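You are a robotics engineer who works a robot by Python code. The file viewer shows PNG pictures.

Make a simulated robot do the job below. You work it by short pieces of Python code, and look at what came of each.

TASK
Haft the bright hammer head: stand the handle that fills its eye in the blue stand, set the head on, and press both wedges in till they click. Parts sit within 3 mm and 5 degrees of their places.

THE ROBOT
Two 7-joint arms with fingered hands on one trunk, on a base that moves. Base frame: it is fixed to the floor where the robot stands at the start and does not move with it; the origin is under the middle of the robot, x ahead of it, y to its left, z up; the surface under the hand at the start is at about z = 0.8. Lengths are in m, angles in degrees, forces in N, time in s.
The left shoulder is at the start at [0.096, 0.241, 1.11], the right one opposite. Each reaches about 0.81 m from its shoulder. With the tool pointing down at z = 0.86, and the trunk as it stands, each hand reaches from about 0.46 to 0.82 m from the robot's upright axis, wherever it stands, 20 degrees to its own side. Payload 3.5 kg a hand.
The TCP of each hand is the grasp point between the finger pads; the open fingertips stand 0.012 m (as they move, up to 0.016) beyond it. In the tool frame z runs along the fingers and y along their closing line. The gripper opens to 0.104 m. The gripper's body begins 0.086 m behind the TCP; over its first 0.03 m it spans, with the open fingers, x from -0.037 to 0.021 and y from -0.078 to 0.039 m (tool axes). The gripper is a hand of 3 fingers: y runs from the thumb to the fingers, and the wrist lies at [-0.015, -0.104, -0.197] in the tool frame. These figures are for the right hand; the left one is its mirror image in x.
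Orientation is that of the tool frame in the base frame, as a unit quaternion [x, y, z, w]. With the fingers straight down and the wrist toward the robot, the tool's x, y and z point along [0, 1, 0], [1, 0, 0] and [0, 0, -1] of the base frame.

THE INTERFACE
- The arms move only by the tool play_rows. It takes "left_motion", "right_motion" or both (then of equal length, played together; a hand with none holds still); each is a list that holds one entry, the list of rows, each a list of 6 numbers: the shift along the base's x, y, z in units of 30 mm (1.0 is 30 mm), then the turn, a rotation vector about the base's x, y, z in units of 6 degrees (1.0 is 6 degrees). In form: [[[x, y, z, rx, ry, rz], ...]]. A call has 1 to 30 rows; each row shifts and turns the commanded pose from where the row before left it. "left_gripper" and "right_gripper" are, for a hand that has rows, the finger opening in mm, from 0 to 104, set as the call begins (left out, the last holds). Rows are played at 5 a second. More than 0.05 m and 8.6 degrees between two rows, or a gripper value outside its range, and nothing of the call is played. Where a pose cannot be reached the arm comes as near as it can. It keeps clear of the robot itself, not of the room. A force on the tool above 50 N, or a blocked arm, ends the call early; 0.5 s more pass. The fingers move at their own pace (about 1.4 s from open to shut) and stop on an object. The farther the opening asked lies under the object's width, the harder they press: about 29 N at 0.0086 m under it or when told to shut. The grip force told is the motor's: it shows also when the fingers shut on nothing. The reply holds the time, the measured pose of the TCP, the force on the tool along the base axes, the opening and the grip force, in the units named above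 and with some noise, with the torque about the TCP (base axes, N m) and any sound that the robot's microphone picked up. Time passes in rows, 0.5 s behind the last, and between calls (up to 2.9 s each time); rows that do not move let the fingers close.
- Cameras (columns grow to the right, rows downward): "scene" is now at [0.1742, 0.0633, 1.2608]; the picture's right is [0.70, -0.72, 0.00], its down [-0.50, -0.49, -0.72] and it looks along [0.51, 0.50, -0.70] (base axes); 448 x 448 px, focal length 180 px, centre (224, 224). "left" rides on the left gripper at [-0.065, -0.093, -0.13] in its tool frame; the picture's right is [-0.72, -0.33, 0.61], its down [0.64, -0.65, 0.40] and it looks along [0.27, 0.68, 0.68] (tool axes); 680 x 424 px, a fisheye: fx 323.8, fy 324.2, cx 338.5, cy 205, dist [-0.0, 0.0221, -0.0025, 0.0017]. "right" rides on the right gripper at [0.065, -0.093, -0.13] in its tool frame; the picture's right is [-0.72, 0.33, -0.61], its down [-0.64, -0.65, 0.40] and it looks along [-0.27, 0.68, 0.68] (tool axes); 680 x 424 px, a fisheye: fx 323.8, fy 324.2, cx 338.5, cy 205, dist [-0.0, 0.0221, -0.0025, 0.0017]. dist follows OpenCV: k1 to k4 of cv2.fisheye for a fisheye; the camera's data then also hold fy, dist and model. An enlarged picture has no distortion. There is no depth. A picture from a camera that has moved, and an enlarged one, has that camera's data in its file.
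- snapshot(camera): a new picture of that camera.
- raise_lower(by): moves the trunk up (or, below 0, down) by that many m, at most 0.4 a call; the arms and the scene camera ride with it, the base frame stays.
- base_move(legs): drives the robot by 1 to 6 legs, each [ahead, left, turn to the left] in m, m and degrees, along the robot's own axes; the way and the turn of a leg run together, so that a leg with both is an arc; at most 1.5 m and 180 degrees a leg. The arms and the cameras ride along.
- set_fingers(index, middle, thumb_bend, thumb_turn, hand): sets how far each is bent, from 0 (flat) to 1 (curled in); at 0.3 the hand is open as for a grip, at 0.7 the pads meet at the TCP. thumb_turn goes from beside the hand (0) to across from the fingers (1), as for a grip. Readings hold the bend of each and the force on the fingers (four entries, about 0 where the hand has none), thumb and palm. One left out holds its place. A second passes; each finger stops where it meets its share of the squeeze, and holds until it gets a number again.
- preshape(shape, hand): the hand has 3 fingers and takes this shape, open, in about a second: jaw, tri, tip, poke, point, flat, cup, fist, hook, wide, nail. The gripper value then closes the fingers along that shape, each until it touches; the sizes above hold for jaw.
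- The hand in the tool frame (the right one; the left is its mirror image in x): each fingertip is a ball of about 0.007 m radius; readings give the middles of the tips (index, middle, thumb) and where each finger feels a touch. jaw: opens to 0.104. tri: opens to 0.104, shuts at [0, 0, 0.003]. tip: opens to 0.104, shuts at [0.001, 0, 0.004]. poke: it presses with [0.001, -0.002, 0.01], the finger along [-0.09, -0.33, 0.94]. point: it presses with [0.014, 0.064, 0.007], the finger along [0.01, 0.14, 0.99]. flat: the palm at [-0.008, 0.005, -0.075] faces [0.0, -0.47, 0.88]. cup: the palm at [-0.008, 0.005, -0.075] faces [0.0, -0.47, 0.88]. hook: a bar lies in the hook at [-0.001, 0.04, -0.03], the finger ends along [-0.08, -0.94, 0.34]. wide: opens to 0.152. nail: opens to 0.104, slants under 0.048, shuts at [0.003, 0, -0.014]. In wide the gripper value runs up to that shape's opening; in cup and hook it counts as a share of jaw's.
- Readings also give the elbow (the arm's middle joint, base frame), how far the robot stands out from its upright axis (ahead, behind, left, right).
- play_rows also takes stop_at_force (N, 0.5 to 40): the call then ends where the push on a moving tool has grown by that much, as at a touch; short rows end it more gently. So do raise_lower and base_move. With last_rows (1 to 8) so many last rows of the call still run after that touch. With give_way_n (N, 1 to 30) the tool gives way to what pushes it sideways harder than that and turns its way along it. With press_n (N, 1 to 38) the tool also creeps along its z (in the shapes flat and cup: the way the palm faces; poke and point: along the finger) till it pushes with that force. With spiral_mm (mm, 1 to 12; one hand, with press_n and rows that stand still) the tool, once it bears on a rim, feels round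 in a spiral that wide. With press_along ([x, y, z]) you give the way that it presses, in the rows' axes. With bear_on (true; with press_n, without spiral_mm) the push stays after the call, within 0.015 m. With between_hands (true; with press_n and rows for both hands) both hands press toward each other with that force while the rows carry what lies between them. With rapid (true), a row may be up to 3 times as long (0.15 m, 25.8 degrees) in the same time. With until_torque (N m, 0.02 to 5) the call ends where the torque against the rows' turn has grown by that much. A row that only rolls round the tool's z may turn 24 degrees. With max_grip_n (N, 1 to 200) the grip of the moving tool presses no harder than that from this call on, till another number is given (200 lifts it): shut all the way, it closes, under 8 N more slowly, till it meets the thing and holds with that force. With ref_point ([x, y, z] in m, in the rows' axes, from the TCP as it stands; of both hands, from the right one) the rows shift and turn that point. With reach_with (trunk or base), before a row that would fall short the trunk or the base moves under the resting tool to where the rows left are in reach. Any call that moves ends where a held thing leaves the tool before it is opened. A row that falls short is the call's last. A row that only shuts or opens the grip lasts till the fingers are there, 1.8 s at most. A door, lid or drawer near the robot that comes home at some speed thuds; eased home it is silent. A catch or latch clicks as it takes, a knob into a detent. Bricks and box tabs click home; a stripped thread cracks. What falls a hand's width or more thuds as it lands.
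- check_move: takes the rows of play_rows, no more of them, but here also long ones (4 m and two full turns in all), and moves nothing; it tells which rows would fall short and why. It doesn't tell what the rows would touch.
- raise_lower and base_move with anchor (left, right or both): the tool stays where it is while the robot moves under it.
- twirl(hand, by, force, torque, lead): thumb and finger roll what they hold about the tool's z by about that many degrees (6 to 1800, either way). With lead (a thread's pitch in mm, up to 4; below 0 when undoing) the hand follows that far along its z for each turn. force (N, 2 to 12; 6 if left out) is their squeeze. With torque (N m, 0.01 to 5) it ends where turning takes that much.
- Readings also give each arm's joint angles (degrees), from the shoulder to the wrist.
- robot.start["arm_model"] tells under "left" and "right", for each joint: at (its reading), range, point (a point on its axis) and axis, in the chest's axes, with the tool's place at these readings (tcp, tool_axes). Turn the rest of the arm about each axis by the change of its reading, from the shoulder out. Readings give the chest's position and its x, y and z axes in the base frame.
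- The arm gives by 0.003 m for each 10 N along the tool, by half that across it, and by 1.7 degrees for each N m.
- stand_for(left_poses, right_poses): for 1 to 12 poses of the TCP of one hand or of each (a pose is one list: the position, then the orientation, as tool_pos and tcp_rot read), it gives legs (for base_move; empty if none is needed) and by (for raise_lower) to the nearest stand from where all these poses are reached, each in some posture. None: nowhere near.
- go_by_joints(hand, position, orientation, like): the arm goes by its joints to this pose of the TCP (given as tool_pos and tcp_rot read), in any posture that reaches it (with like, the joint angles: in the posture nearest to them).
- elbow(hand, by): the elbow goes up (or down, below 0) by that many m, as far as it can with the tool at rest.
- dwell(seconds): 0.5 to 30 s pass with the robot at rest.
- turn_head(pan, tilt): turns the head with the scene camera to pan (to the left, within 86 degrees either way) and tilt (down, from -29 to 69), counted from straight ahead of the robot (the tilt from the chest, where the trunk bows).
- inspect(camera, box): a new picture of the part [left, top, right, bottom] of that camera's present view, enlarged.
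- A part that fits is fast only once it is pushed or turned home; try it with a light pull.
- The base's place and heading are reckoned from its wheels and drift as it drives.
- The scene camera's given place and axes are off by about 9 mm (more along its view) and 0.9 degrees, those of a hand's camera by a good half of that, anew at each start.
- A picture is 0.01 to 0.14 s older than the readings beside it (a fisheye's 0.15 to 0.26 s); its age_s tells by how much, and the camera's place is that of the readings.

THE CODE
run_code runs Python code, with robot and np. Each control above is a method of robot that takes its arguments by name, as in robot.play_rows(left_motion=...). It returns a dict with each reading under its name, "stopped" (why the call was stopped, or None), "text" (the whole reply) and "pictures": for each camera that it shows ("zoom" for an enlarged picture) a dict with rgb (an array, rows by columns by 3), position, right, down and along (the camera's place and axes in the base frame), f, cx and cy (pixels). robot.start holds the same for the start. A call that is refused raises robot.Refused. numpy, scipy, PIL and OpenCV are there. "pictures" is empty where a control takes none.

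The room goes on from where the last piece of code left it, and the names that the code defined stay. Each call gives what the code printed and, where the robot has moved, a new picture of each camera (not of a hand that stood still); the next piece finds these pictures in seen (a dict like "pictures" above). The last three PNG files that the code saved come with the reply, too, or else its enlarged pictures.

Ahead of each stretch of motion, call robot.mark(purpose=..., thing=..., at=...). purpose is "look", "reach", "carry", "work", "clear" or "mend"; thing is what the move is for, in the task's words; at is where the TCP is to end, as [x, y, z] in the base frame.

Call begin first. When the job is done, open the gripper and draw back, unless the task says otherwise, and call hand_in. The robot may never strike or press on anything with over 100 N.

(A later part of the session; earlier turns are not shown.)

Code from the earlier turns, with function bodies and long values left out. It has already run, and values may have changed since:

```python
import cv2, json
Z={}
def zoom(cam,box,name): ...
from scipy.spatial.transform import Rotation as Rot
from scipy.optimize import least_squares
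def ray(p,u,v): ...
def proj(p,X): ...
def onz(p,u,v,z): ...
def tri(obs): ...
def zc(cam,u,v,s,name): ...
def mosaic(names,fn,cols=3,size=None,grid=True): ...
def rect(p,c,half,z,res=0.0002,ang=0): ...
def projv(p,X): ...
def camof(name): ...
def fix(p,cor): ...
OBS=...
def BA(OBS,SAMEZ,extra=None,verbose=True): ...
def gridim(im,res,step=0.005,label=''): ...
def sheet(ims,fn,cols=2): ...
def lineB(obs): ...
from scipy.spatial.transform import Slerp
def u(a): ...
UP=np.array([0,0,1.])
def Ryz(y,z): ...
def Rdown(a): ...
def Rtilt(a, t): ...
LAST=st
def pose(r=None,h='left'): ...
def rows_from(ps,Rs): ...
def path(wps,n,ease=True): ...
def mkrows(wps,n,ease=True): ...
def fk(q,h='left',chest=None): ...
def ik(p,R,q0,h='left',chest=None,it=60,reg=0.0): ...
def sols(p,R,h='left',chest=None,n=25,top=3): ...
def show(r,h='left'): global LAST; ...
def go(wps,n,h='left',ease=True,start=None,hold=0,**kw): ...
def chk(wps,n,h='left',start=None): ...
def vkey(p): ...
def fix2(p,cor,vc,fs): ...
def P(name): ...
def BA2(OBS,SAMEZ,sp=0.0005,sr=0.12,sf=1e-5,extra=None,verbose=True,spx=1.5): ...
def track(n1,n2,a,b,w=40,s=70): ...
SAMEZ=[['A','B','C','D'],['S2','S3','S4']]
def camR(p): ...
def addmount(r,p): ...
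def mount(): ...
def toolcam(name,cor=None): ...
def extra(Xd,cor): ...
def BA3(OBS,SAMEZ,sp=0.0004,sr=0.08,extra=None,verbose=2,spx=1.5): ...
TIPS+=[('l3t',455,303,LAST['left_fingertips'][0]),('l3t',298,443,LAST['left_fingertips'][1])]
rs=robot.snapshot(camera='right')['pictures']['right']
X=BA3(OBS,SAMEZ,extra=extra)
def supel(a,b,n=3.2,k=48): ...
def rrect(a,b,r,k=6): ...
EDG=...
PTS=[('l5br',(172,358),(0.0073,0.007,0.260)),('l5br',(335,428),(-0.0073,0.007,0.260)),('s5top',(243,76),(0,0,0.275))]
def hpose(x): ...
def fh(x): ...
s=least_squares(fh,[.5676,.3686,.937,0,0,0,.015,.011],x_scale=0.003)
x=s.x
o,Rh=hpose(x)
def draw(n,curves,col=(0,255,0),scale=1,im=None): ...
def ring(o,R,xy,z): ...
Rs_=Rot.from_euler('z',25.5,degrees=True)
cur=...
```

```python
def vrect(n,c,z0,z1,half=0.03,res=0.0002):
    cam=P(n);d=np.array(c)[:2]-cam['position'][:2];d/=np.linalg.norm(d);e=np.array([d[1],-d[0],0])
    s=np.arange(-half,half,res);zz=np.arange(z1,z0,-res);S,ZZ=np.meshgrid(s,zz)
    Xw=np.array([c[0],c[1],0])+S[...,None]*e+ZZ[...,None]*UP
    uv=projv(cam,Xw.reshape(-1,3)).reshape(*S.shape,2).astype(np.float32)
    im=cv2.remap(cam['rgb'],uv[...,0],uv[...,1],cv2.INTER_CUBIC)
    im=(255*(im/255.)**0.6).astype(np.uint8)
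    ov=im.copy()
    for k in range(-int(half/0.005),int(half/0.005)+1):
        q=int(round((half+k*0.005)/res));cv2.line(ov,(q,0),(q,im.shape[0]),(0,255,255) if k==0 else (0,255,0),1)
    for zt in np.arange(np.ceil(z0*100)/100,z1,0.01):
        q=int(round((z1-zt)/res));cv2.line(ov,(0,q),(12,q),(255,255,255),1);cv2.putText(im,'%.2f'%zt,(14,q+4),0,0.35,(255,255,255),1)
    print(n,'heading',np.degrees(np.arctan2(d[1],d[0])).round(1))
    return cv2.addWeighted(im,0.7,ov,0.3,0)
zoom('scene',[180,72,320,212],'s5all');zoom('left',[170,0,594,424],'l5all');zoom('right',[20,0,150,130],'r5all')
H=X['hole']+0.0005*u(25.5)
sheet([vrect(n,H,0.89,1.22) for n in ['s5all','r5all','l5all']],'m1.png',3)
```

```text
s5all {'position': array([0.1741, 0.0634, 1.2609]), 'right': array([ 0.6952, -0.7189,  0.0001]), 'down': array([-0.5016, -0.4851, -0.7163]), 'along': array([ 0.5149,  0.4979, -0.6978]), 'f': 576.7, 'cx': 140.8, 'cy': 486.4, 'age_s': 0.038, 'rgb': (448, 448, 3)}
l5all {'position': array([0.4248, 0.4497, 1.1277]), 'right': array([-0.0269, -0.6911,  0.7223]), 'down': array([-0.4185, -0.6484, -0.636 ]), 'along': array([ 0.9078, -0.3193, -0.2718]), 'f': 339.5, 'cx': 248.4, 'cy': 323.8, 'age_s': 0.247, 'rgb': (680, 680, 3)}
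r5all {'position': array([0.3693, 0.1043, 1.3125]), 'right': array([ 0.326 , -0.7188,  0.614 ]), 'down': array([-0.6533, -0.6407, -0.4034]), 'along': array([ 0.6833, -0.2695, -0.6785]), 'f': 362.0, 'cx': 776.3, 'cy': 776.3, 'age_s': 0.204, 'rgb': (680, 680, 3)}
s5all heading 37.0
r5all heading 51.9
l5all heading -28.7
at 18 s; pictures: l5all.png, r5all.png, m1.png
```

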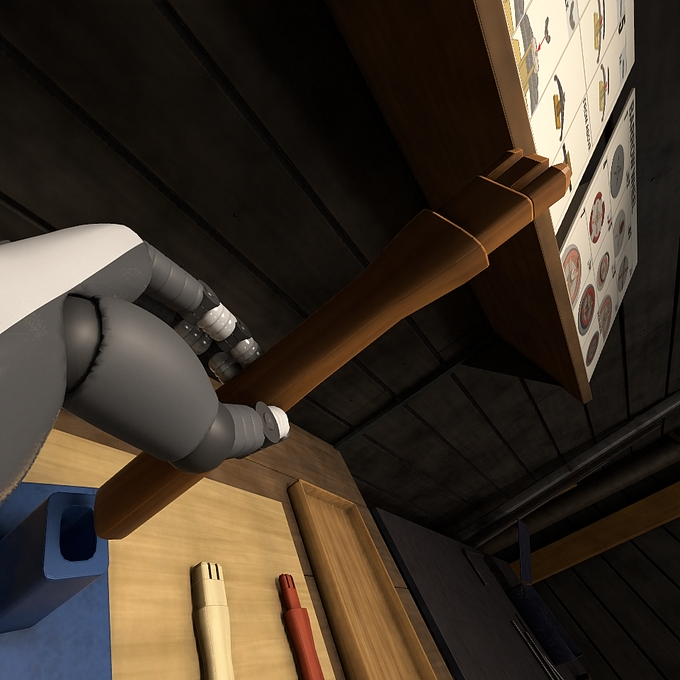

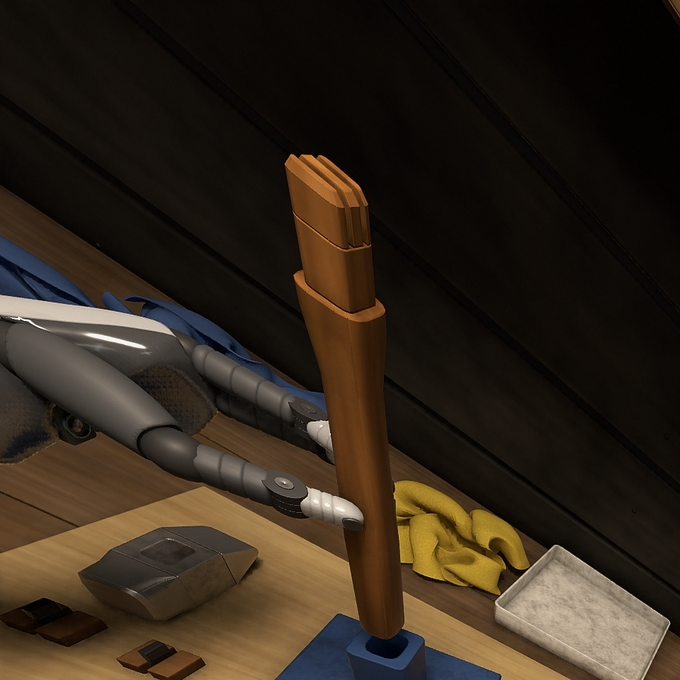

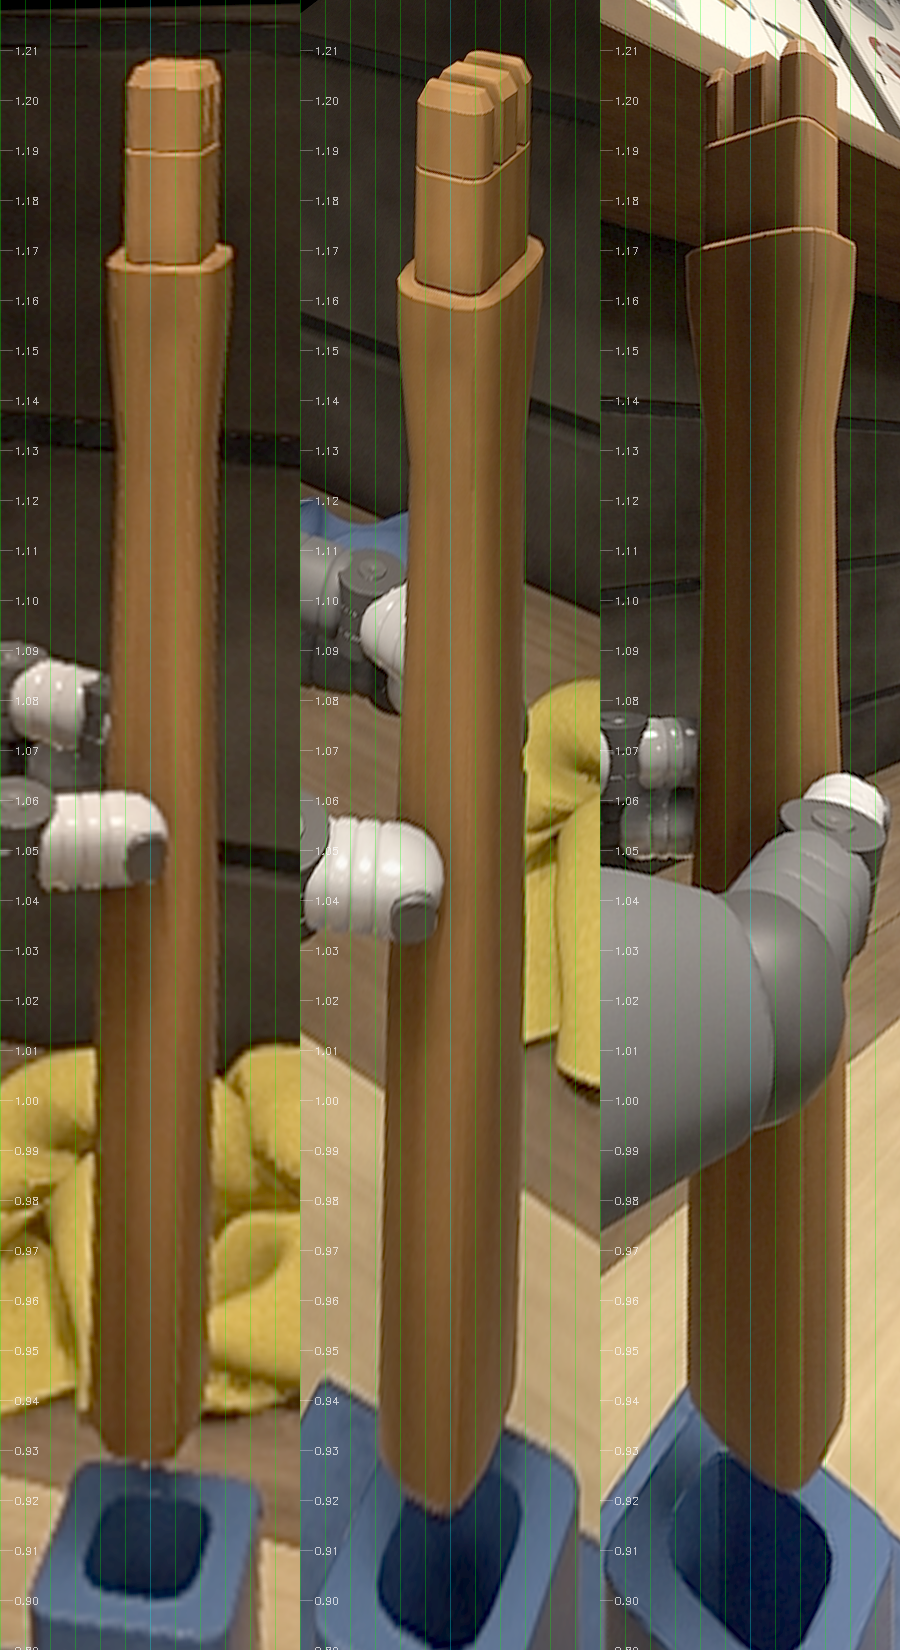

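```python
p,R=pose()
o=np.array([H[0]-0.0026,H[1]-0.0021,0.933])
dR=Rot.from_rotvec(np.radians([-0.76,-0.82,1.0]))
def about(o,onew,dR,p,R): return onew+dR.apply(p-o),dR*R
w1=about(o,np.array([H[0],H[1],0.918]),dR,p,R);w2=(w1[0]-0.028*UP,w1[1])
robot.mark(purpose='carry',thing='brown handle',at=[float(w2[0][0]),float(w2[0][1]),0.958])
r=go([w1,w2],9,hold=3,stop_at_force=5,ease=False)
print(r.get('left_mean force'),w2[0])
```

```text
rows 9 max step mm 4.9 deg 0.5
stopped None
time_s 20.8
left_tool_pos [0.5663, 0.3755, 1.0198]
left_tcp_rot [0.37, 0.596, -0.376, 0.605]
left_contact_force [-0.3, -0.2, -0.4]
left_ft_torque [-0.02, -0.02, 0.0]
left_finger_gap 0.0201
left_grasp_force 29.0
left_finger forces [17.8, 10.7, 0.1, 0.0, 27.9, 0.0]
left_fingertips [[-0.0041, 0.0175, 0.0043], [0.0119, 0.0171, 0.0032], [0.0025, -0.0201, 0.0025]]
left_joint angles [19.3, 34.4, 26.8, 102.8, 92.7, -51.4, 43.0]
left_elbow [0.1544, 0.4194, 0.8743]
chest position [0.076, 0.0002, 1.114]
[0.84, 0.06, -1.11] [0.5659 0.3741 1.0189]
at 21 s; pictures: scene, left
```

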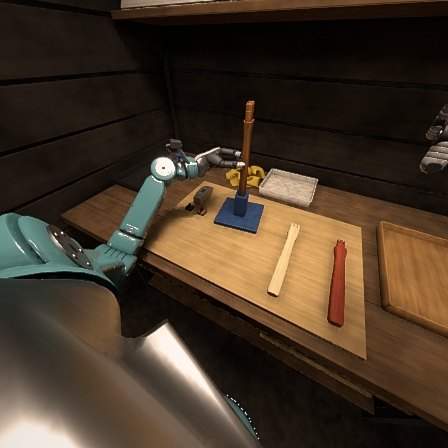

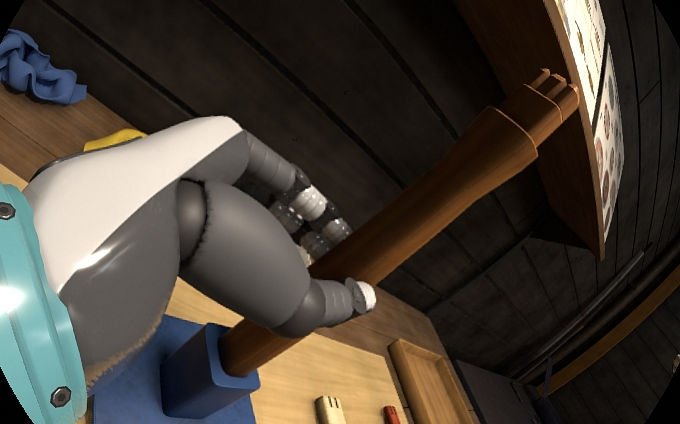

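```python
p,R=pose()
robot.mark(purpose='carry',thing='brown handle',at=[float(p[0]),float(p[1]),0.958])
rows=[[0.0,0,-0.005/0.03,0,0,0]]*11+[[0,0,-0.002/0.03,0,0,0]]*11
r=show(robot.play_rows(left_motion=[rows],stop_at_force=4))
print(r.get('left_mean force'))
```

```text
stopped stopped in row 18 (left hand): the force on the tool changed by as much as was asked; the commanded pose now lies on the row's line, as far along as the tool got
time_s 25.0
left_tool_pos [0.5657, 0.3751, 0.9556]
left_tcp_rot [0.371, 0.595, -0.375, 0.607]
left_contact_force [0.0, -0.2, 0.4]
left_ft_torque [-0.01, -0.03, 0.0]
left_finger_gap 0.0203
left_grasp_force 29.3
left_finger forces [18.6, 10.0, 0.0, 0.0, 28.0, 0.0]
left_fingertips [[-0.0041, 0.0175, 0.0043], [0.0124, 0.0174, 0.0037], [0.0011, -0.0206, 0.0031]]
left_joint angles [16.9, 28.2, 27.1, 96.6, 96.8, -51.9, 28.9]
left_elbow [0.1411, 0.3958, 0.8534]
chest position [0.0758, 0.0001, 1.114]
None
at 25 s; pictures: scene, left
```

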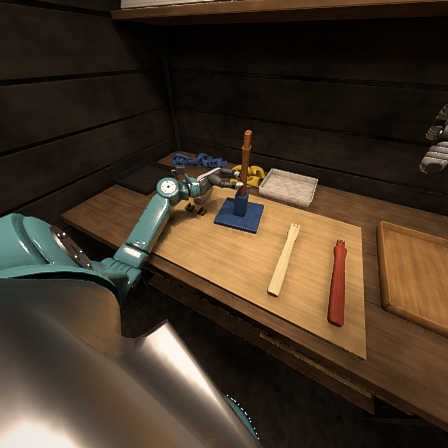

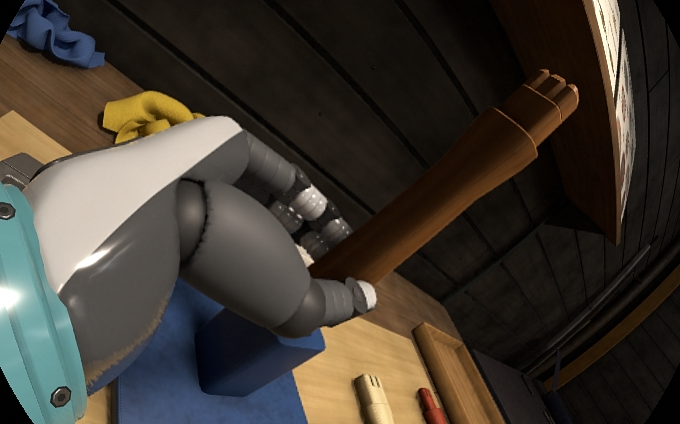

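```python
E=X['eye'].copy()
Rh_=Rtilt(-69.5,-25)
G2=E-0.003*u(20.5);G2[2]=0.8365
zt2=Rh_.apply([0,0,1.])
p,R=pose()
HANDPTS=np.array([[0,0.05,0.01],[0.02,0.05,0.01],[-0.015,0.05,0.01],[0,-0.05,0.01],[0,0.07,-0.04],[0.02,0.06,-0.08],[-0.02,0.06,-0.08],[0,-0.065,-0.05],[-0.065,-0.093,-0.13],[0.015,-0.104,-0.197]])
def clear(wps,n=30,start=None):
    pp,rr=path([start or pose()]+wps,n,False)
    for i in range(0,n+1,2):
        W=pp[i]+rr[i].apply(HANDPTS);d=np.linalg.norm(W[:,:2]-H[:2],axis=1)
        print(i,pp[i].round(3),'to handle axis',d.min().round(3),'low',W[:,2].min().round(3),'wrist',W[-1].round(2),'reach',np.linalg.norm(W[-1]-[0.096,0.24,1.11]).round(3))
w1=(p+R.apply([0,0,-0.05])+0.01*UP,R)
w3=(G2+0.075*UP-0.02*u(20.5),Rh_)
w2=(np.array([0.515,0.50,0.97]),Slerp([0,1],Rot.concatenate([R,Rh_]))(0.55))
clear([w1,w2,w3])
chk([w1,w2,w3],28)
top=np.array([H[0],H[1],1.16])
chk([w1,w2,w3,(G2,Rh_),(G2+0.15*UP,Rh_),(np.array([0.53,0.48,1.15]),Rtilt(-66,-25)),(top,Rtilt(-64.5,-25)),(top-0.075*UP,Rtilt(-64.5,-25))],30)
```

```text
0 [0.566 0.375 0.956] to handle axis 0.049 low 0.934 wrist [0.39 0.51 0.94] reach 0.429
2 [0.544 0.419 0.965] to handle axis 0.068 low 0.944 wrist [0.36 0.55 0.95] reach 0.441
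4 [0.537 0.437 0.966] to handle axis 0.078 low 0.951 wrist [0.37 0.58 0.96] reach 0.462
6 [0.53  0.452 0.967] to handle axis 0.085 low 0.955 wrist [0.37 0.61 0.97] reach 0.481
8 [0.525 0.464 0.968] to handle axis 0.089 low 0.95 wrist [0.38 0.63 0.99] reach 0.497
10 [0.521 0.473 0.969] to handle axis 0.092 low 0.946 wrist [0.38 0.65 1.  ] reach 0.509
12 [0.518 0.481 0.97 ] to handle axis 0.093 low 0.943 wrist [0.39 0.66 1.02] reach 0.519
14 [0.516 0.488 0.97 ] to handle axis 0.094 low 0.941 wrist [0.4  0.66 1.04] reach 0.526
16 [0.515 0.495 0.97 ] to handle axis 0.095 low 0.939 wrist [0.41 0.67 1.06] reach 0.53
18 [0.515 0.502 0.97 ] to handle axis 0.097 low 0.939 wrist [0.41 0.67 1.08] reach 0.533
20 [0.515 0.509 0.967] to handle axis 0.1 low 0.937 wrist [0.42 0.66 1.09] reach 0.532
22 [0.516 0.515 0.96 ] to handle axis 0.104 low 0.932 wrist [0.42 0.66 1.1 ] reach 0.529
24 [0.516 0.521 0.95 ] to handle axis 0.108 low 0.926 wrist [0.42 0.65 1.11] reach 0.523
26 [0.518 0.526 0.938] to handle axis 0.105 low 0.918 wrist [0.42 0.64 1.11] reach 0.514
28 [0.52  0.531 0.925] to handle axis 0.102 low 0.91 wrist [0.42 0.62 1.1 ] reach 0.503
30 [0.523 0.534 0.912] to handle axis 0.101 low 0.896 wrist [0.42 0.61 1.1 ] reach 0.491
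every row is in reach
left fingertips at the last pose, as now bent (base frame): [[0.528, 0.518, 0.907], [0.542, 0.522, 0.913], [0.519, 0.554, 0.909]]
every row is in reach
left fingertips at the last pose, as now bent (base frame): [[0.575, 0.352, 1.08], [0.588, 0.358, 1.086], [0.562, 0.387, 1.082]]
at 25 s; pictures: scene
```

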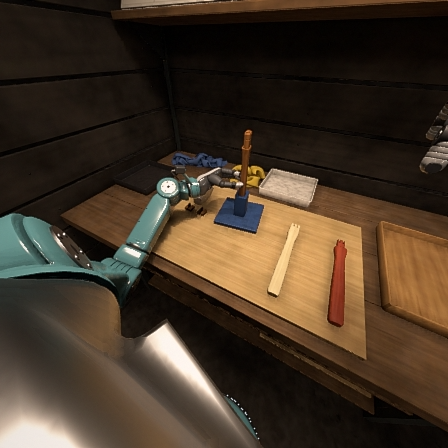

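```python
robot.mark(purpose='clear',thing='brown handle',at=[float(a) for a in w1[0]])
r=show(robot.play_rows(left_motion=[[[0.]*6]*3],left_gripper=64))
assert r['left_finger_gap']>0.055
robot.mark(purpose='reach',thing='hammer head',at=[float(a) for a in G2])
r=go([w1,w2,w3],27,hold=3,ease=False)
```

```text
stopped None
time_s 27.0
left_tool_pos [0.5657, 0.3752, 0.9555]
left_tcp_rot [0.37, 0.595, -0.376, 0.606]
left_contact_force [-0.1, 0.4, 0.4]
left_ft_torque [0.0, -0.01, -0.02]
left_finger_gap 0.064
left_grasp_force 0.0
left_finger forces [0.0, 0.1, 0.0, 0.0, 0.0, 0.1]
left_fingertips [[-0.0059, 0.0388, 0.004], [0.011, 0.0392, 0.0038], [-0.0001, -0.04, 0.0034]]
left_joint angles [16.9, 28.3, 27.1, 96.7, 96.7, -51.9, 29.0]
left_elbow [0.1434, 0.3971, 0.8532]
chest position [0.0759, 0.0002, 1.114]
rows 27 max step mm 31.9 deg 5.5
stopped None
time_s 33.1
left_tool_pos [0.5249, 0.5337, 0.9111]
left_tcp_rot [0.961, 0.171, 0.213, -0.039]
left_contact_force [0.7, -0.6, -0.9]
left_ft_torque [-0.03, 0.02, -0.01]
left_finger_gap 0.0642
left_grasp_force 0.1
left_finger forces [0.0, 0.1, 0.0, 0.0, 0.0, 0.0]
left_fingertips [[-0.0059, 0.0388, 0.004], [0.011, 0.0392, 0.0038], [-0.0001, -0.04, 0.0034]]
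left_joint angles [38.5, 59.4, 10.5, 76.4, 86.0, -91.0, -88.2]
left_elbow [0.1859, 0.5042, 0.9917]
chest position [0.0759, 0.0002, 1.114]
at 33 s; pictures: scene, left
```

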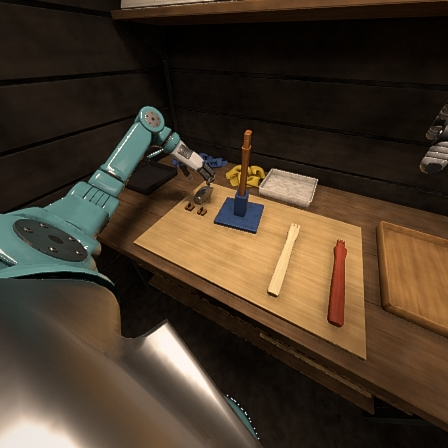

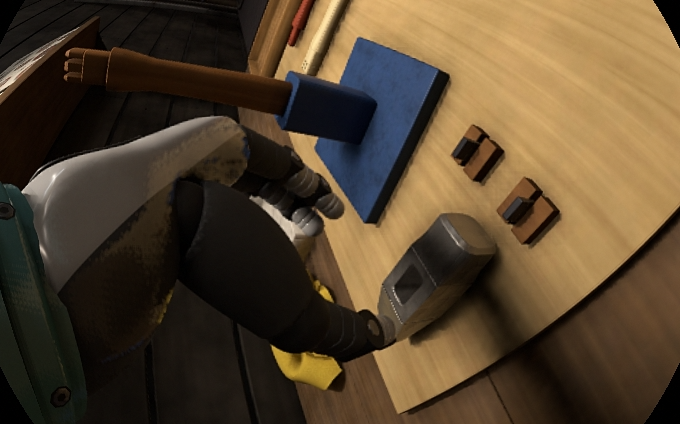

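```python
addmount(LAST,seen['left'])
for nm,(a,b,s) in {'l6eye':(415,280,90),'l6w1':(478,153,64),'l6w2':(528,211,70),'l6B':(399,400,40),'l6S4':(358,42,40),'l6S2':(368,218,40),'l6ten':(85,66,60),'l6head':(437,275,140)}.items(): zc('left',a,b,s,nm)
mosaic(['l6eye','l6head','l6w1','l6w2'],'m1.png',2)
mosaic(['l6B','l6S4','l6S2','l6ten'],'m2.png',2)
zc('scene',247,142,36,'s6ten');zc('right',80,30,50,'r6ten')
Z['r6full']=robot.snapshot(camera='right')['pictures']['right']
mosaic(['s6ten','r6ten','r6full'],'m3.png',2)
for k,n in [('eye','l6eye'),('B','l6B'),('S4','l6S4'),('S2','l6S2')]: print(k,n,proj(P(n),X[k]))
```

```text
mount [-0.0648 -0.0939 -0.1329] [-0.7196 -0.327   0.6126  0.641  -0.652   0.4049  0.267   0.684   0.6788]
eye l6eye [256.1136 348.1865]
B l6B [326.2602 491.5415]
S4 l6S4 [334.9564 306.8005]
S2 l6S2 [313.8303 384.5898]
at 33 s; pictures: m1.png, m2.png, m3.png
```

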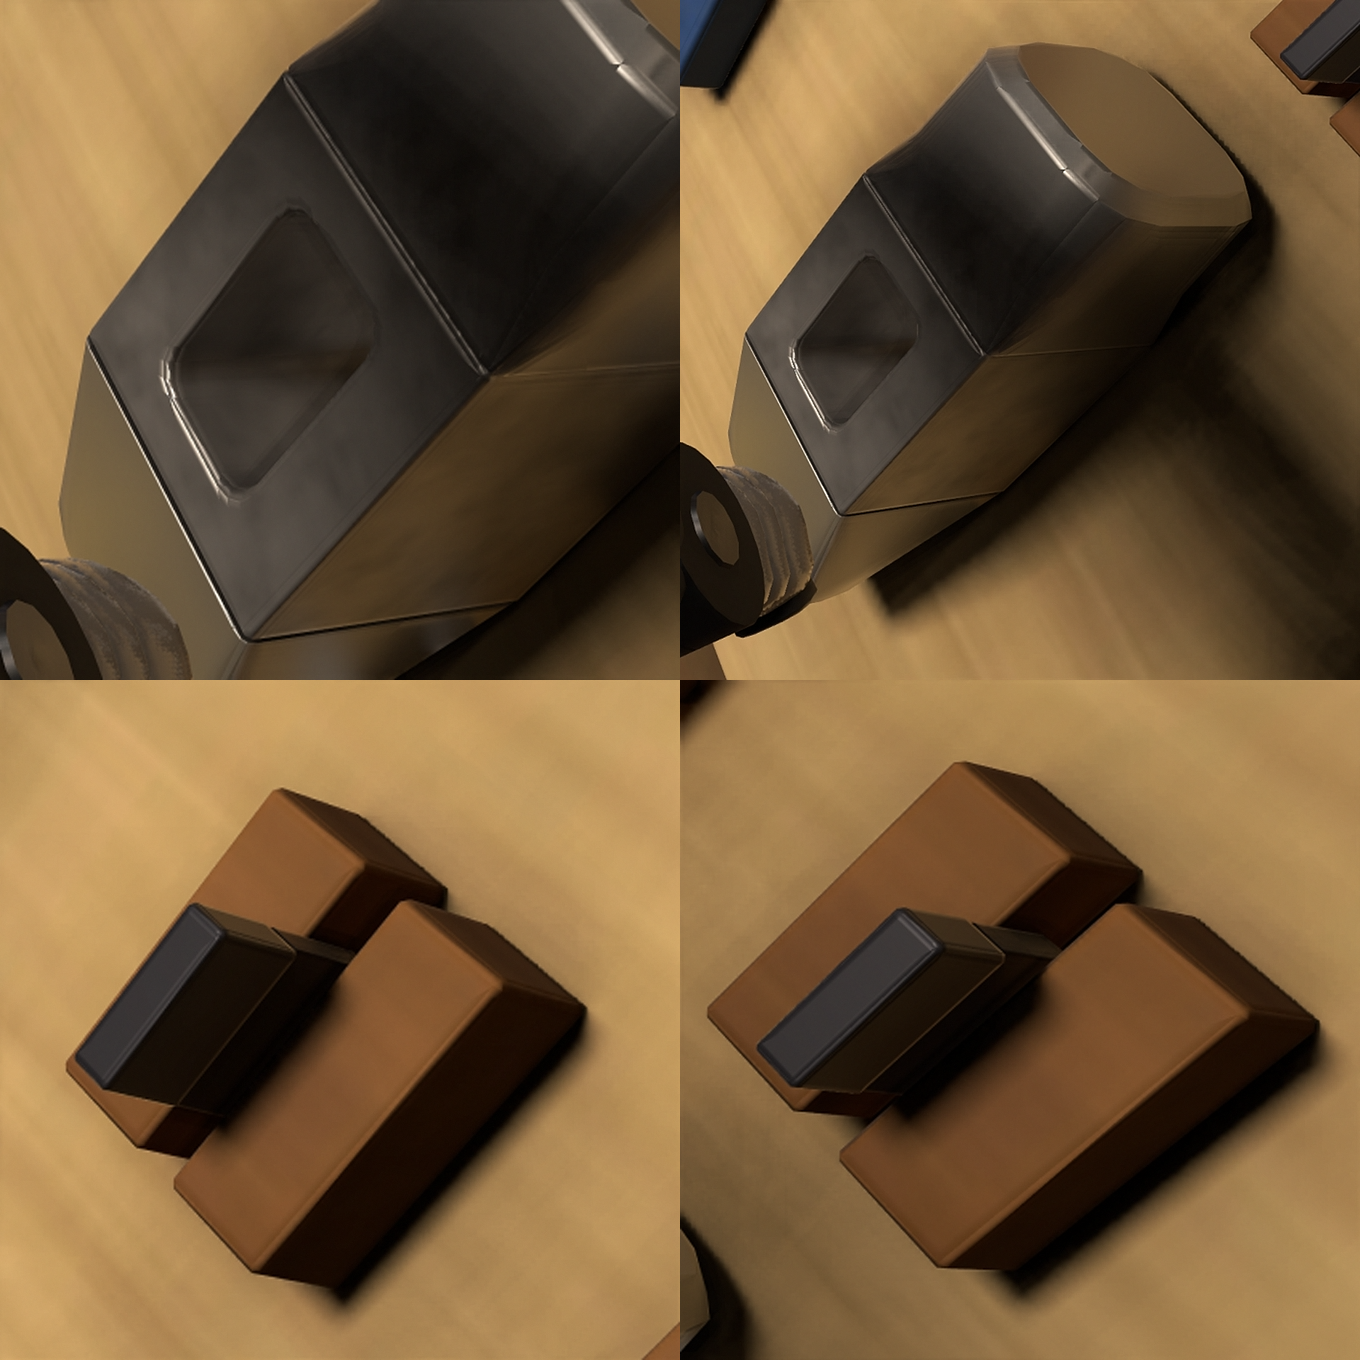

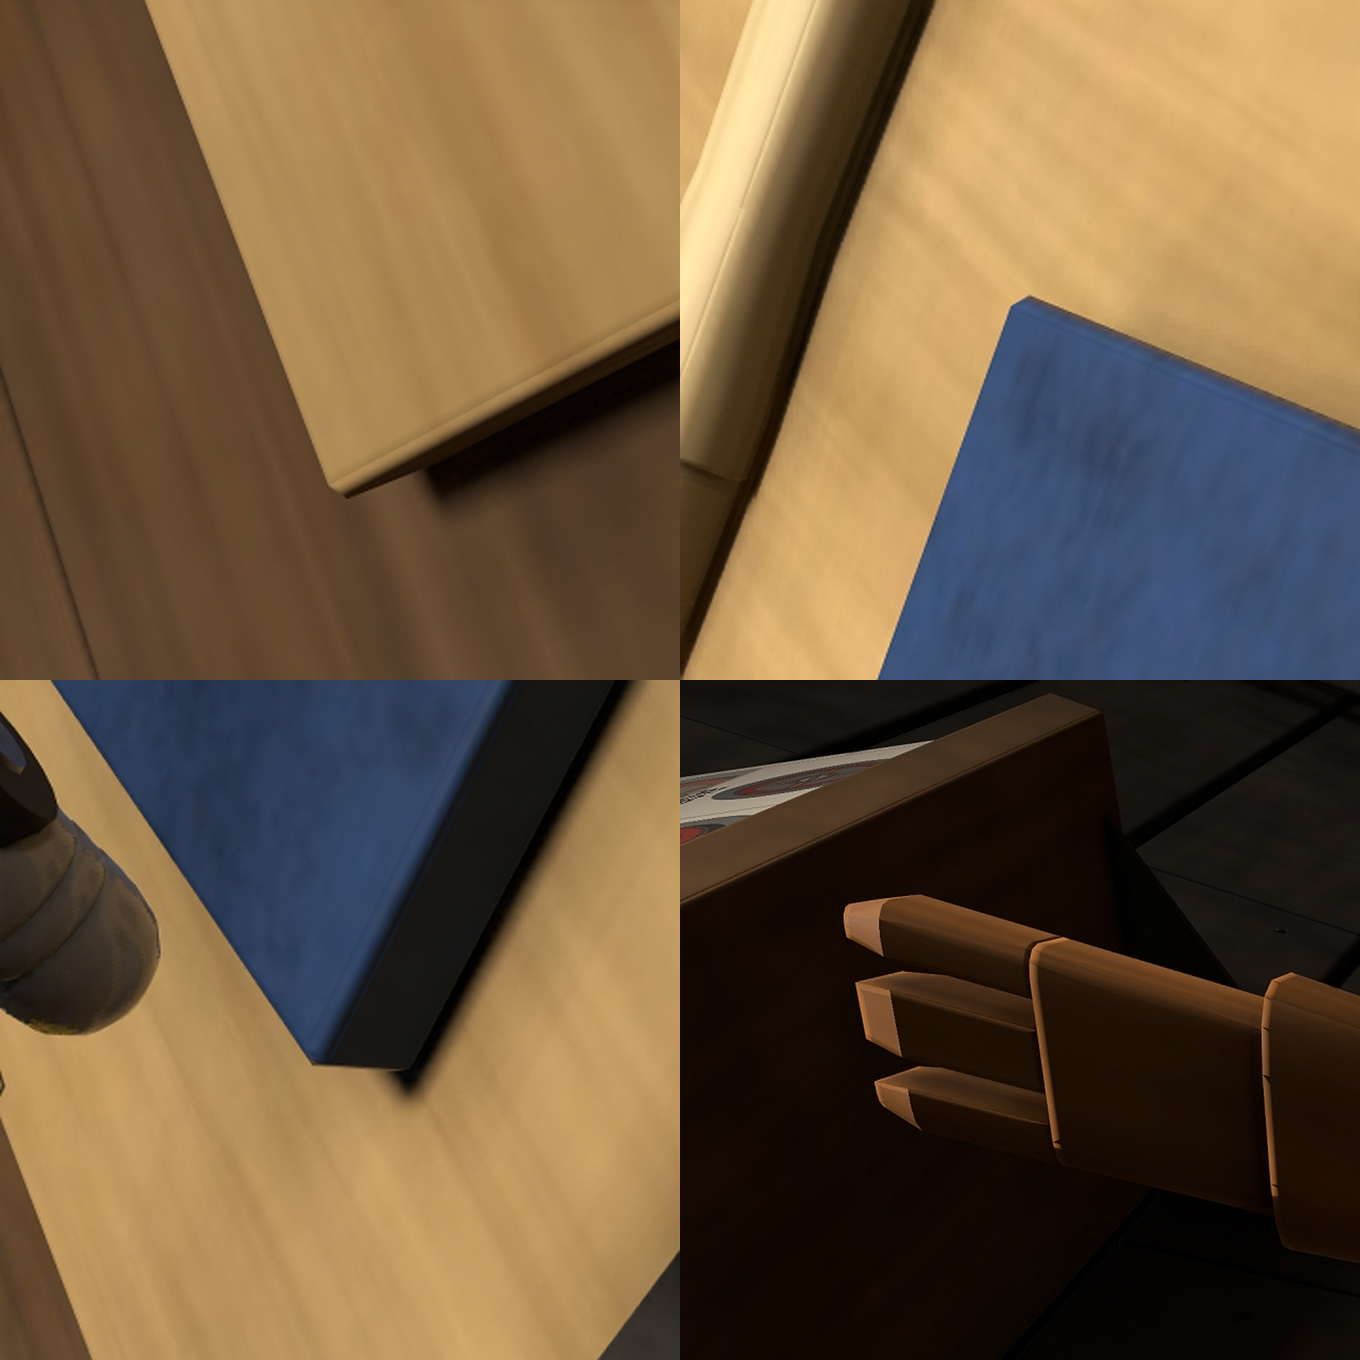

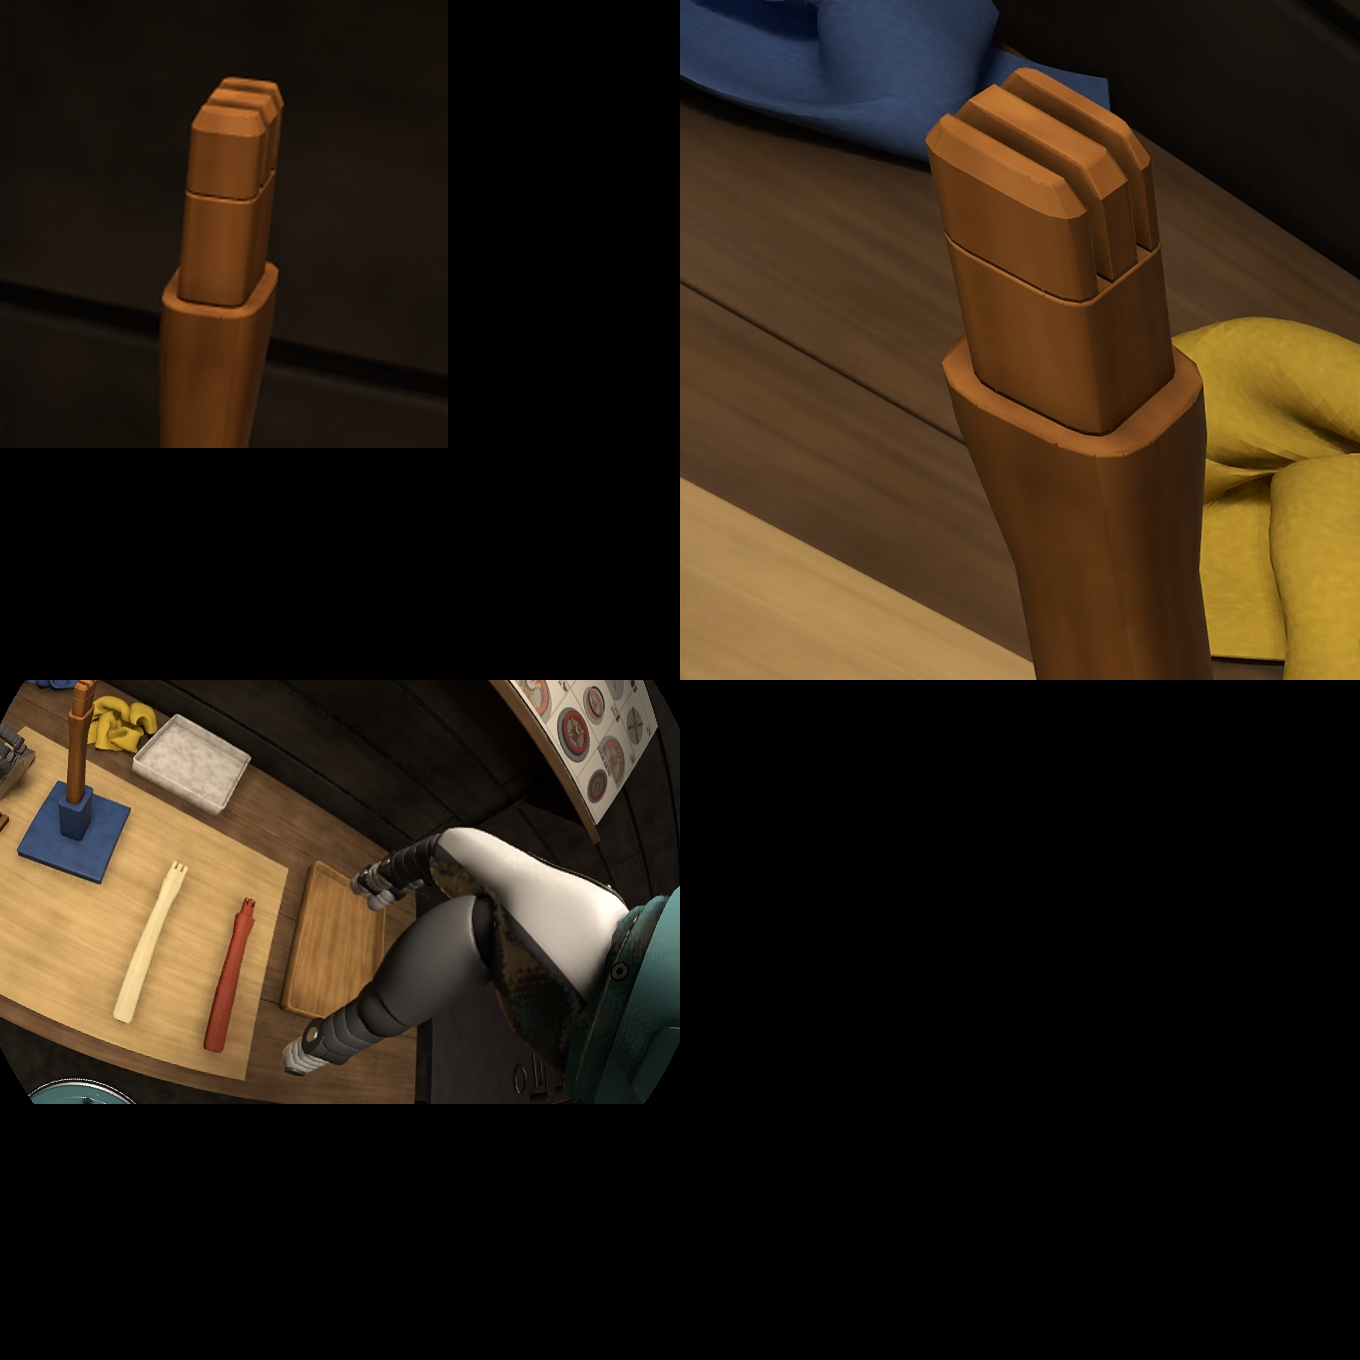

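```python
OBS['B'].append(('l6B',334,487));OBS['S4'].append(('l6S4',338,301));OBS['S2'].append(('l6S2',316,383))
OBS['hFR']=[('l6eye',287,75),('l_eye',451,317),('s_head2',278,157)]
OBS['hFL']=[('l6eye',490,375),('l_eye',360,451),('s_head2',189,132)]
OBS['hPL']=[('l6eye',246,641),('l_eye',239,360),('s_head2',248,76)]
OBS['hPR']=[('l6eye',88,338),('l_eye',327,229),('s_head2',336,98)]
for k,a,b,c in [('w1NR',(195,223),(399,208),(560,476)),('w1NL',(227,252),(386,225),(541,469)),('w1FL',(105,409),(332,188),(590,421)),('w1FR',(74,376),(346,171),(609,427))]:
    OBS[k]=[('l6w1',*a),('l_w',*b),('s_w',c[0]/2,c[1]/2)]
for k,a,b,c in [('w2NR',(218,227),(226,435),(276,371)),('w2NL',(264,265),(213,453),(258,365)),('w2FL',(113,408),(163,410),(310,321)),('w2FR',(77,368),(176,394),(329,326))]:
    OBS[k]=[('l6w2',*a),('l_w',*b),('s_w',c[0]/2,c[1]/2)]
OBS['shelf']=[('l6ten',1102-680,713-680)]
del OBS['shelf']
SAMEZ=[['A','B','C','D'],['S2','S3','S4'],['hFR','hFL','hPL','hPR']]
X=BA3(OBS,SAMEZ,extra=extra)
def quad(pre,F,N):
    a,b,c,d=[X[pre+k] for k in (F+'L',F+'R',N+'L',N+'R')]
    ce=(a+b+c+d)/4;l=(a+b-c-d)/2;w=(a+c-b-d)/2
    print(pre,'centre',ce,'len',np.linalg.norm(l).round(4),'head',np.degrees(np.arctan2(l[1],l[0])).round(1),'dz',l[2].round(4),'wid',np.linalg.norm(w).round(4),np.degrees(np.arctan2(w[1],w[0])).round(1),w[2].round(4))
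    return ce
Ec=quad('h','P','F');W1=quad('w1','F','N');W2=quad('w2','F','N')
print('shelf corner',tri([(P('l6ten'),422,33),(P('l5all'),584,403)]))
```

```text
scene [-7.8  7.9  6.5] [ 0.24  0.32 -0.77]
left [1.1 3.3 6.3] [-0.23 -0.06  0.53]
right [-5.1 -7.5 -6.5] [0.47 0.21 0.22]
  view sA [-0.1  0.   0. ] [ 0.   -0.01 -0.02]
  view lA [-0.  -0.  -0.1] [0.02 0.03 0.02]
  view rB [-0.1 -0.1 -0.1] [ 0.02 -0.01  0.01]
  view l1B [-0.9 -0.1  1.5] [-0.28  0.4  -0.19]
  view l6B [-0.1 -0.   0.1] [-0.04  0.01  0.01]
  view l3C [-0.2  0.1  0.1] [-0.02 -0.04  0.  ]
  view l5C [-0.1 -0.3  0.4] [ 0.09 -0.05  0.06]
  view s5butt [0. 0. 0.] [0.   0.02 0.  ]
  view r5butt [ 0. -0.  0.] [0.   0.02 0.01]
  view l4S3 [ 0.8  0.2 -0.3] [-0.05  0.05 -0.06]
A [0.2357 0.5216 0.8144] [0.3 0.1]
B [0.6357 0.6425 0.8146] [0.1 0.2 0.4 0.1 0.1]
C [0.8195 0.032  0.8146] [0.2 0.1 0.  0.1 0.1 0.2]
D [ 0.4198 -0.0884  0.8145] [0.1 0.8 0. ]
S2 [0.6033 0.4675 0.8293] [0.4 0.8 0.3 0.2 0.1 0.1 0.1]
S3 [0.6669 0.3344 0.8293] [0.5 0.2 1.2 0.3 0.  0.2]
S4 [0.5331 0.2703 0.8294] [0.1 0.5 0.9 0. ]
hole [0.5676 0.3689 0.9105] [0.1 0.5 0.1 0.1 0.1 0.1]
eye [0.5447 0.5429 0.8535] [0.1 0.4 0.1]
b1 [0.7715 0.1206 0.8327] [0.1 0.1 0.2]
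b2 [0.7576 0.1168 0.8329] [0.1 0.1 0.1]
c1 [0.6348 0.1966 0.8354] [0.  0.2 0.  0.2]
c2 [0.6389 0.1829 0.8353] [0.1 0.2 0.1 0.2 0. ]
hFR [0.5324 0.5199 0.8525] [0.1 0.2 0.2]
hFL [0.5204 0.5522 0.8525] [0.2 0.4 0.5]
hPL [0.5592 0.5665 0.8523] [0.1 0.1 0.4]
hPR [0.5715 0.5336 0.8523] [0.  0.2 0.3]
w1NR [0.4721 0.4726 0.8399] [0.1 0.3 0.2]
w1NL [0.4711 0.4763 0.8397] [0.2 0.2 0. ]
w1FL [0.4848 0.4806 0.8395] [0.1 0.2 0.2]
w1FR [0.4857 0.4766 0.8399] [0.2 0.2 0. ]
w2NR [0.4563 0.525  0.8405] [0.1 0.3 0.3]
w2NL [0.4551 0.529  0.8402] [0.1 0.1 0.1]
w2FL [0.4691 0.5332 0.8396] [0.1 0.1 0.1]
w2FR [0.47   0.5293 0.84  ] [0.1 0.2 0.1]
extra [ 0.5  0.1 -0.3  0.4 -0.1 -0.1]
cost 36.256062041848956
h centre [0.5459 0.5431 0.8524] len 0.0414 head 19.7 dz -0.0002 wid 0.0348 110.4 0.0
w1 centre [0.4784 0.4765 0.8398] len 0.0143 head 16.8 dz -0.0001 wid 0.004 104.4 -0.0003
w2 centre [0.4626 0.5291 0.8401] len 0.0145 head 17.1 dz -0.0006 wid 0.0041 105.5 -0.0003
shelf corner (array([ 0.9843, -0.3808,  1.3255]), [np.float64(0.6), np.float64(0.6)])
at 33 s; pictures: none, as the robot has not moved
```

```python
Rh_=Rtilt(-70,-25)
G2=Ec-0.007*u(20)+0.001*u(-70);G2[2]=0.8375
robot.mark(purpose='reach',thing='hammer head',at=[float(a) for a in G2])
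r=go([(G2+0.03*UP-0.003*u(20),Rh_),(G2,Rh_)],8)
assert not r['stopped'] and np.linalg.norm(r['left_contact_force'])<4
r=show(robot.play_rows(left_motion=[[[0.]*6]*3],left_gripper=0))
print(r['left_touch'],r['left_mean force'])
```

```text
rows 8 max step mm 11.6 deg 0.1
stopped None
time_s 35.2
left_tool_pos [0.5383, 0.5398, 0.8361]
left_tcp_rot [0.961, 0.172, 0.212, -0.039]
left_contact_force [-0.7, -0.2, 0.1]
left_ft_torque [0.02, 0.03, -0.02]
left_finger_gap 0.0642
left_grasp_force 0.0
left_finger forces [0.1, 0.1, 0.0, 0.0, 0.0, 0.1]
left_fingertips [[-0.0059, 0.0388, 0.004], [0.011, 0.0392, 0.0038], [-0.0001, -0.04, 0.0034]]
left_joint angles [36.7, 54.4, 8.1, 68.2, 83.1, -84.8, -97.6]
left_elbow [0.1947, 0.4885, 0.9653]
chest position [0.0758, 0.0002, 1.114]
stopped None
time_s 37.5
left_tool_pos [0.5384, 0.5394, 0.8358]
left_tcp_rot [0.962, 0.171, 0.212, -0.038]
left_contact_force [0.4, -1.3, -0.7]
left_ft_torque [0.01, 0.0, -0.08]
left_finger_gap 0.0276
left_grasp_force 29.2
left_finger forces [18.6, 10.7, 0.1, 0.0, 27.8, 0.0]
left_fingertips [[-0.0066, 0.023, 0.0037], [0.0111, 0.0216, 0.0041], [-0.0004, -0.0219, 0.0028]]
left_joint angles [36.7, 54.4, 8.0, 68.1, 83.1, -84.9, -97.6]
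left_elbow [0.1947, 0.4885, 0.9653]
chest position [0.0759, 0.0001, 1.114]
[[-0.0062, 0.0184, 0.0041], [0.0115, 0.0183, 0.0046], [0.0001, -0.018, 0.0029]] [0.16, -0.47, 0.01]
at 37 s; pictures: scene, left
```

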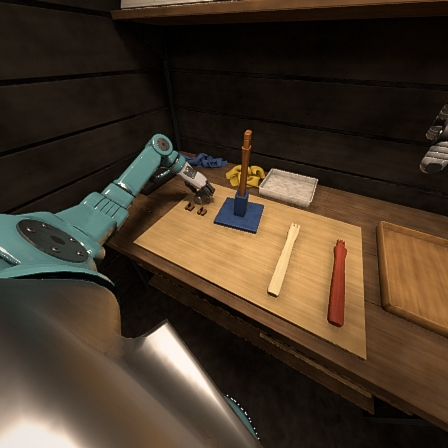

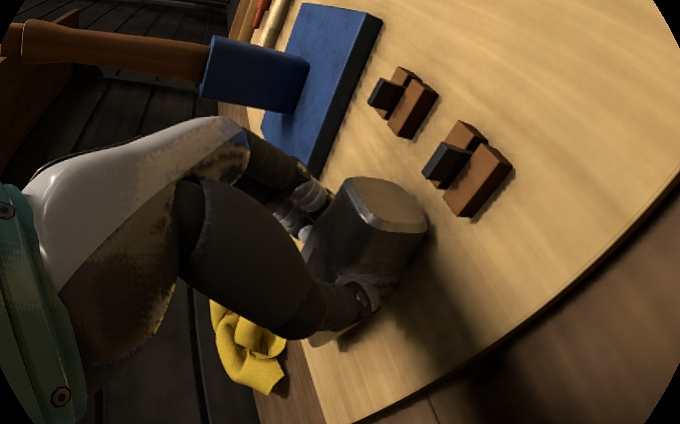

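```python
addmount(LAST,seen['left']);P7=pose()
for nm,(a,b,s) in {'l7head':(365,255,180),'l7w1':(400,100,84),'l7w2':(468,170,104),'l7eye':(335,255,80)}.items(): zc('left',a,b,s,nm)
mosaic(['l7head','l7eye','l7w1','l7w2'],'m1.png',2)
EDGT=[('s6ten',(193,124),(180,285)),('s6ten',(283,102),(265,280)),('r6ten',(246,140),(295,375)),('r6ten',(470,165),(494,370)),('l6ten',(240,215),(580,315)),('l6ten',(240,450),(590,532))]
PTST=[('l6ten',(182,330),(0,0.0055,0)),('r6ten',(366,117),(0,0,0)),('s6ten',(241,92),(0,0,0))]
def ft(x):
    o,R=hpose(x);r=[];sec=rrect(x[6],x[7],0.003)
    for n,a,b in EDGT:
        for pt in (a,b):
            c,d=ray(P(n),*pt);c=R.inv().apply(c-o);d=R.inv().apply(d)
            nn=np.array([-d[1],d[0]]);nn/=np.linalg.norm(nn);r.append((abs(c[:2]@nn)-(sec@nn).max())/0.0003)
    for n,pt,Xl in PTST:
        c,d=ray(P(n),*pt);w=o+R.apply(Xl)-c;r+=list((w-d*(w@d))/0.0005)
    r+=[(x[6]-0.0125)/0.0005,(x[7]-0.007)/0.0005,x[5]/0.03,x[3]/0.01,x[4]/0.01]
    return np.array(r)
s=least_squares(ft,[H[0],H[1],1.103,0,0,0,.0125,.007],x_scale=0.003);x=s.x;print(s.fun.round(1));TT=x[:3].copy();print(TT,np.degrees(x[3:6]),x[6:],H)
o,Rt=hpose(x);cur=[ring(o,Rt,rrect(x[6],x[7],.003),z) for z in (-0.003,-0.0155,-0.038)]
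sheet([draw('l6ten',cur),draw('r6ten',cur),draw('s6ten',cur,scale=1.5)],'m2.png')
```

```text
mount [-0.0653 -0.0945 -0.1325] [-0.7193 -0.3255  0.6137  0.641  -0.6514  0.4059  0.2676  0.6853  0.6773]
[ 0.5 -0.1 -1.   0.2 -0.   0.3  0.3  0.2  0.2  0.1  0.1 -0.4 -0.1  0.5  1.2 -1.9  0.6 -1.1  0.1 -0.3 -0.2  0.5  0.4 -0.1 -0.6  0.5]
[0.5681 0.369  1.1015] [-0.3257  0.2587 -0.2443] [0.0128 0.0072] [0.568  0.3688 0.9106]
at 37 s; pictures: m1.png, m2.png
```

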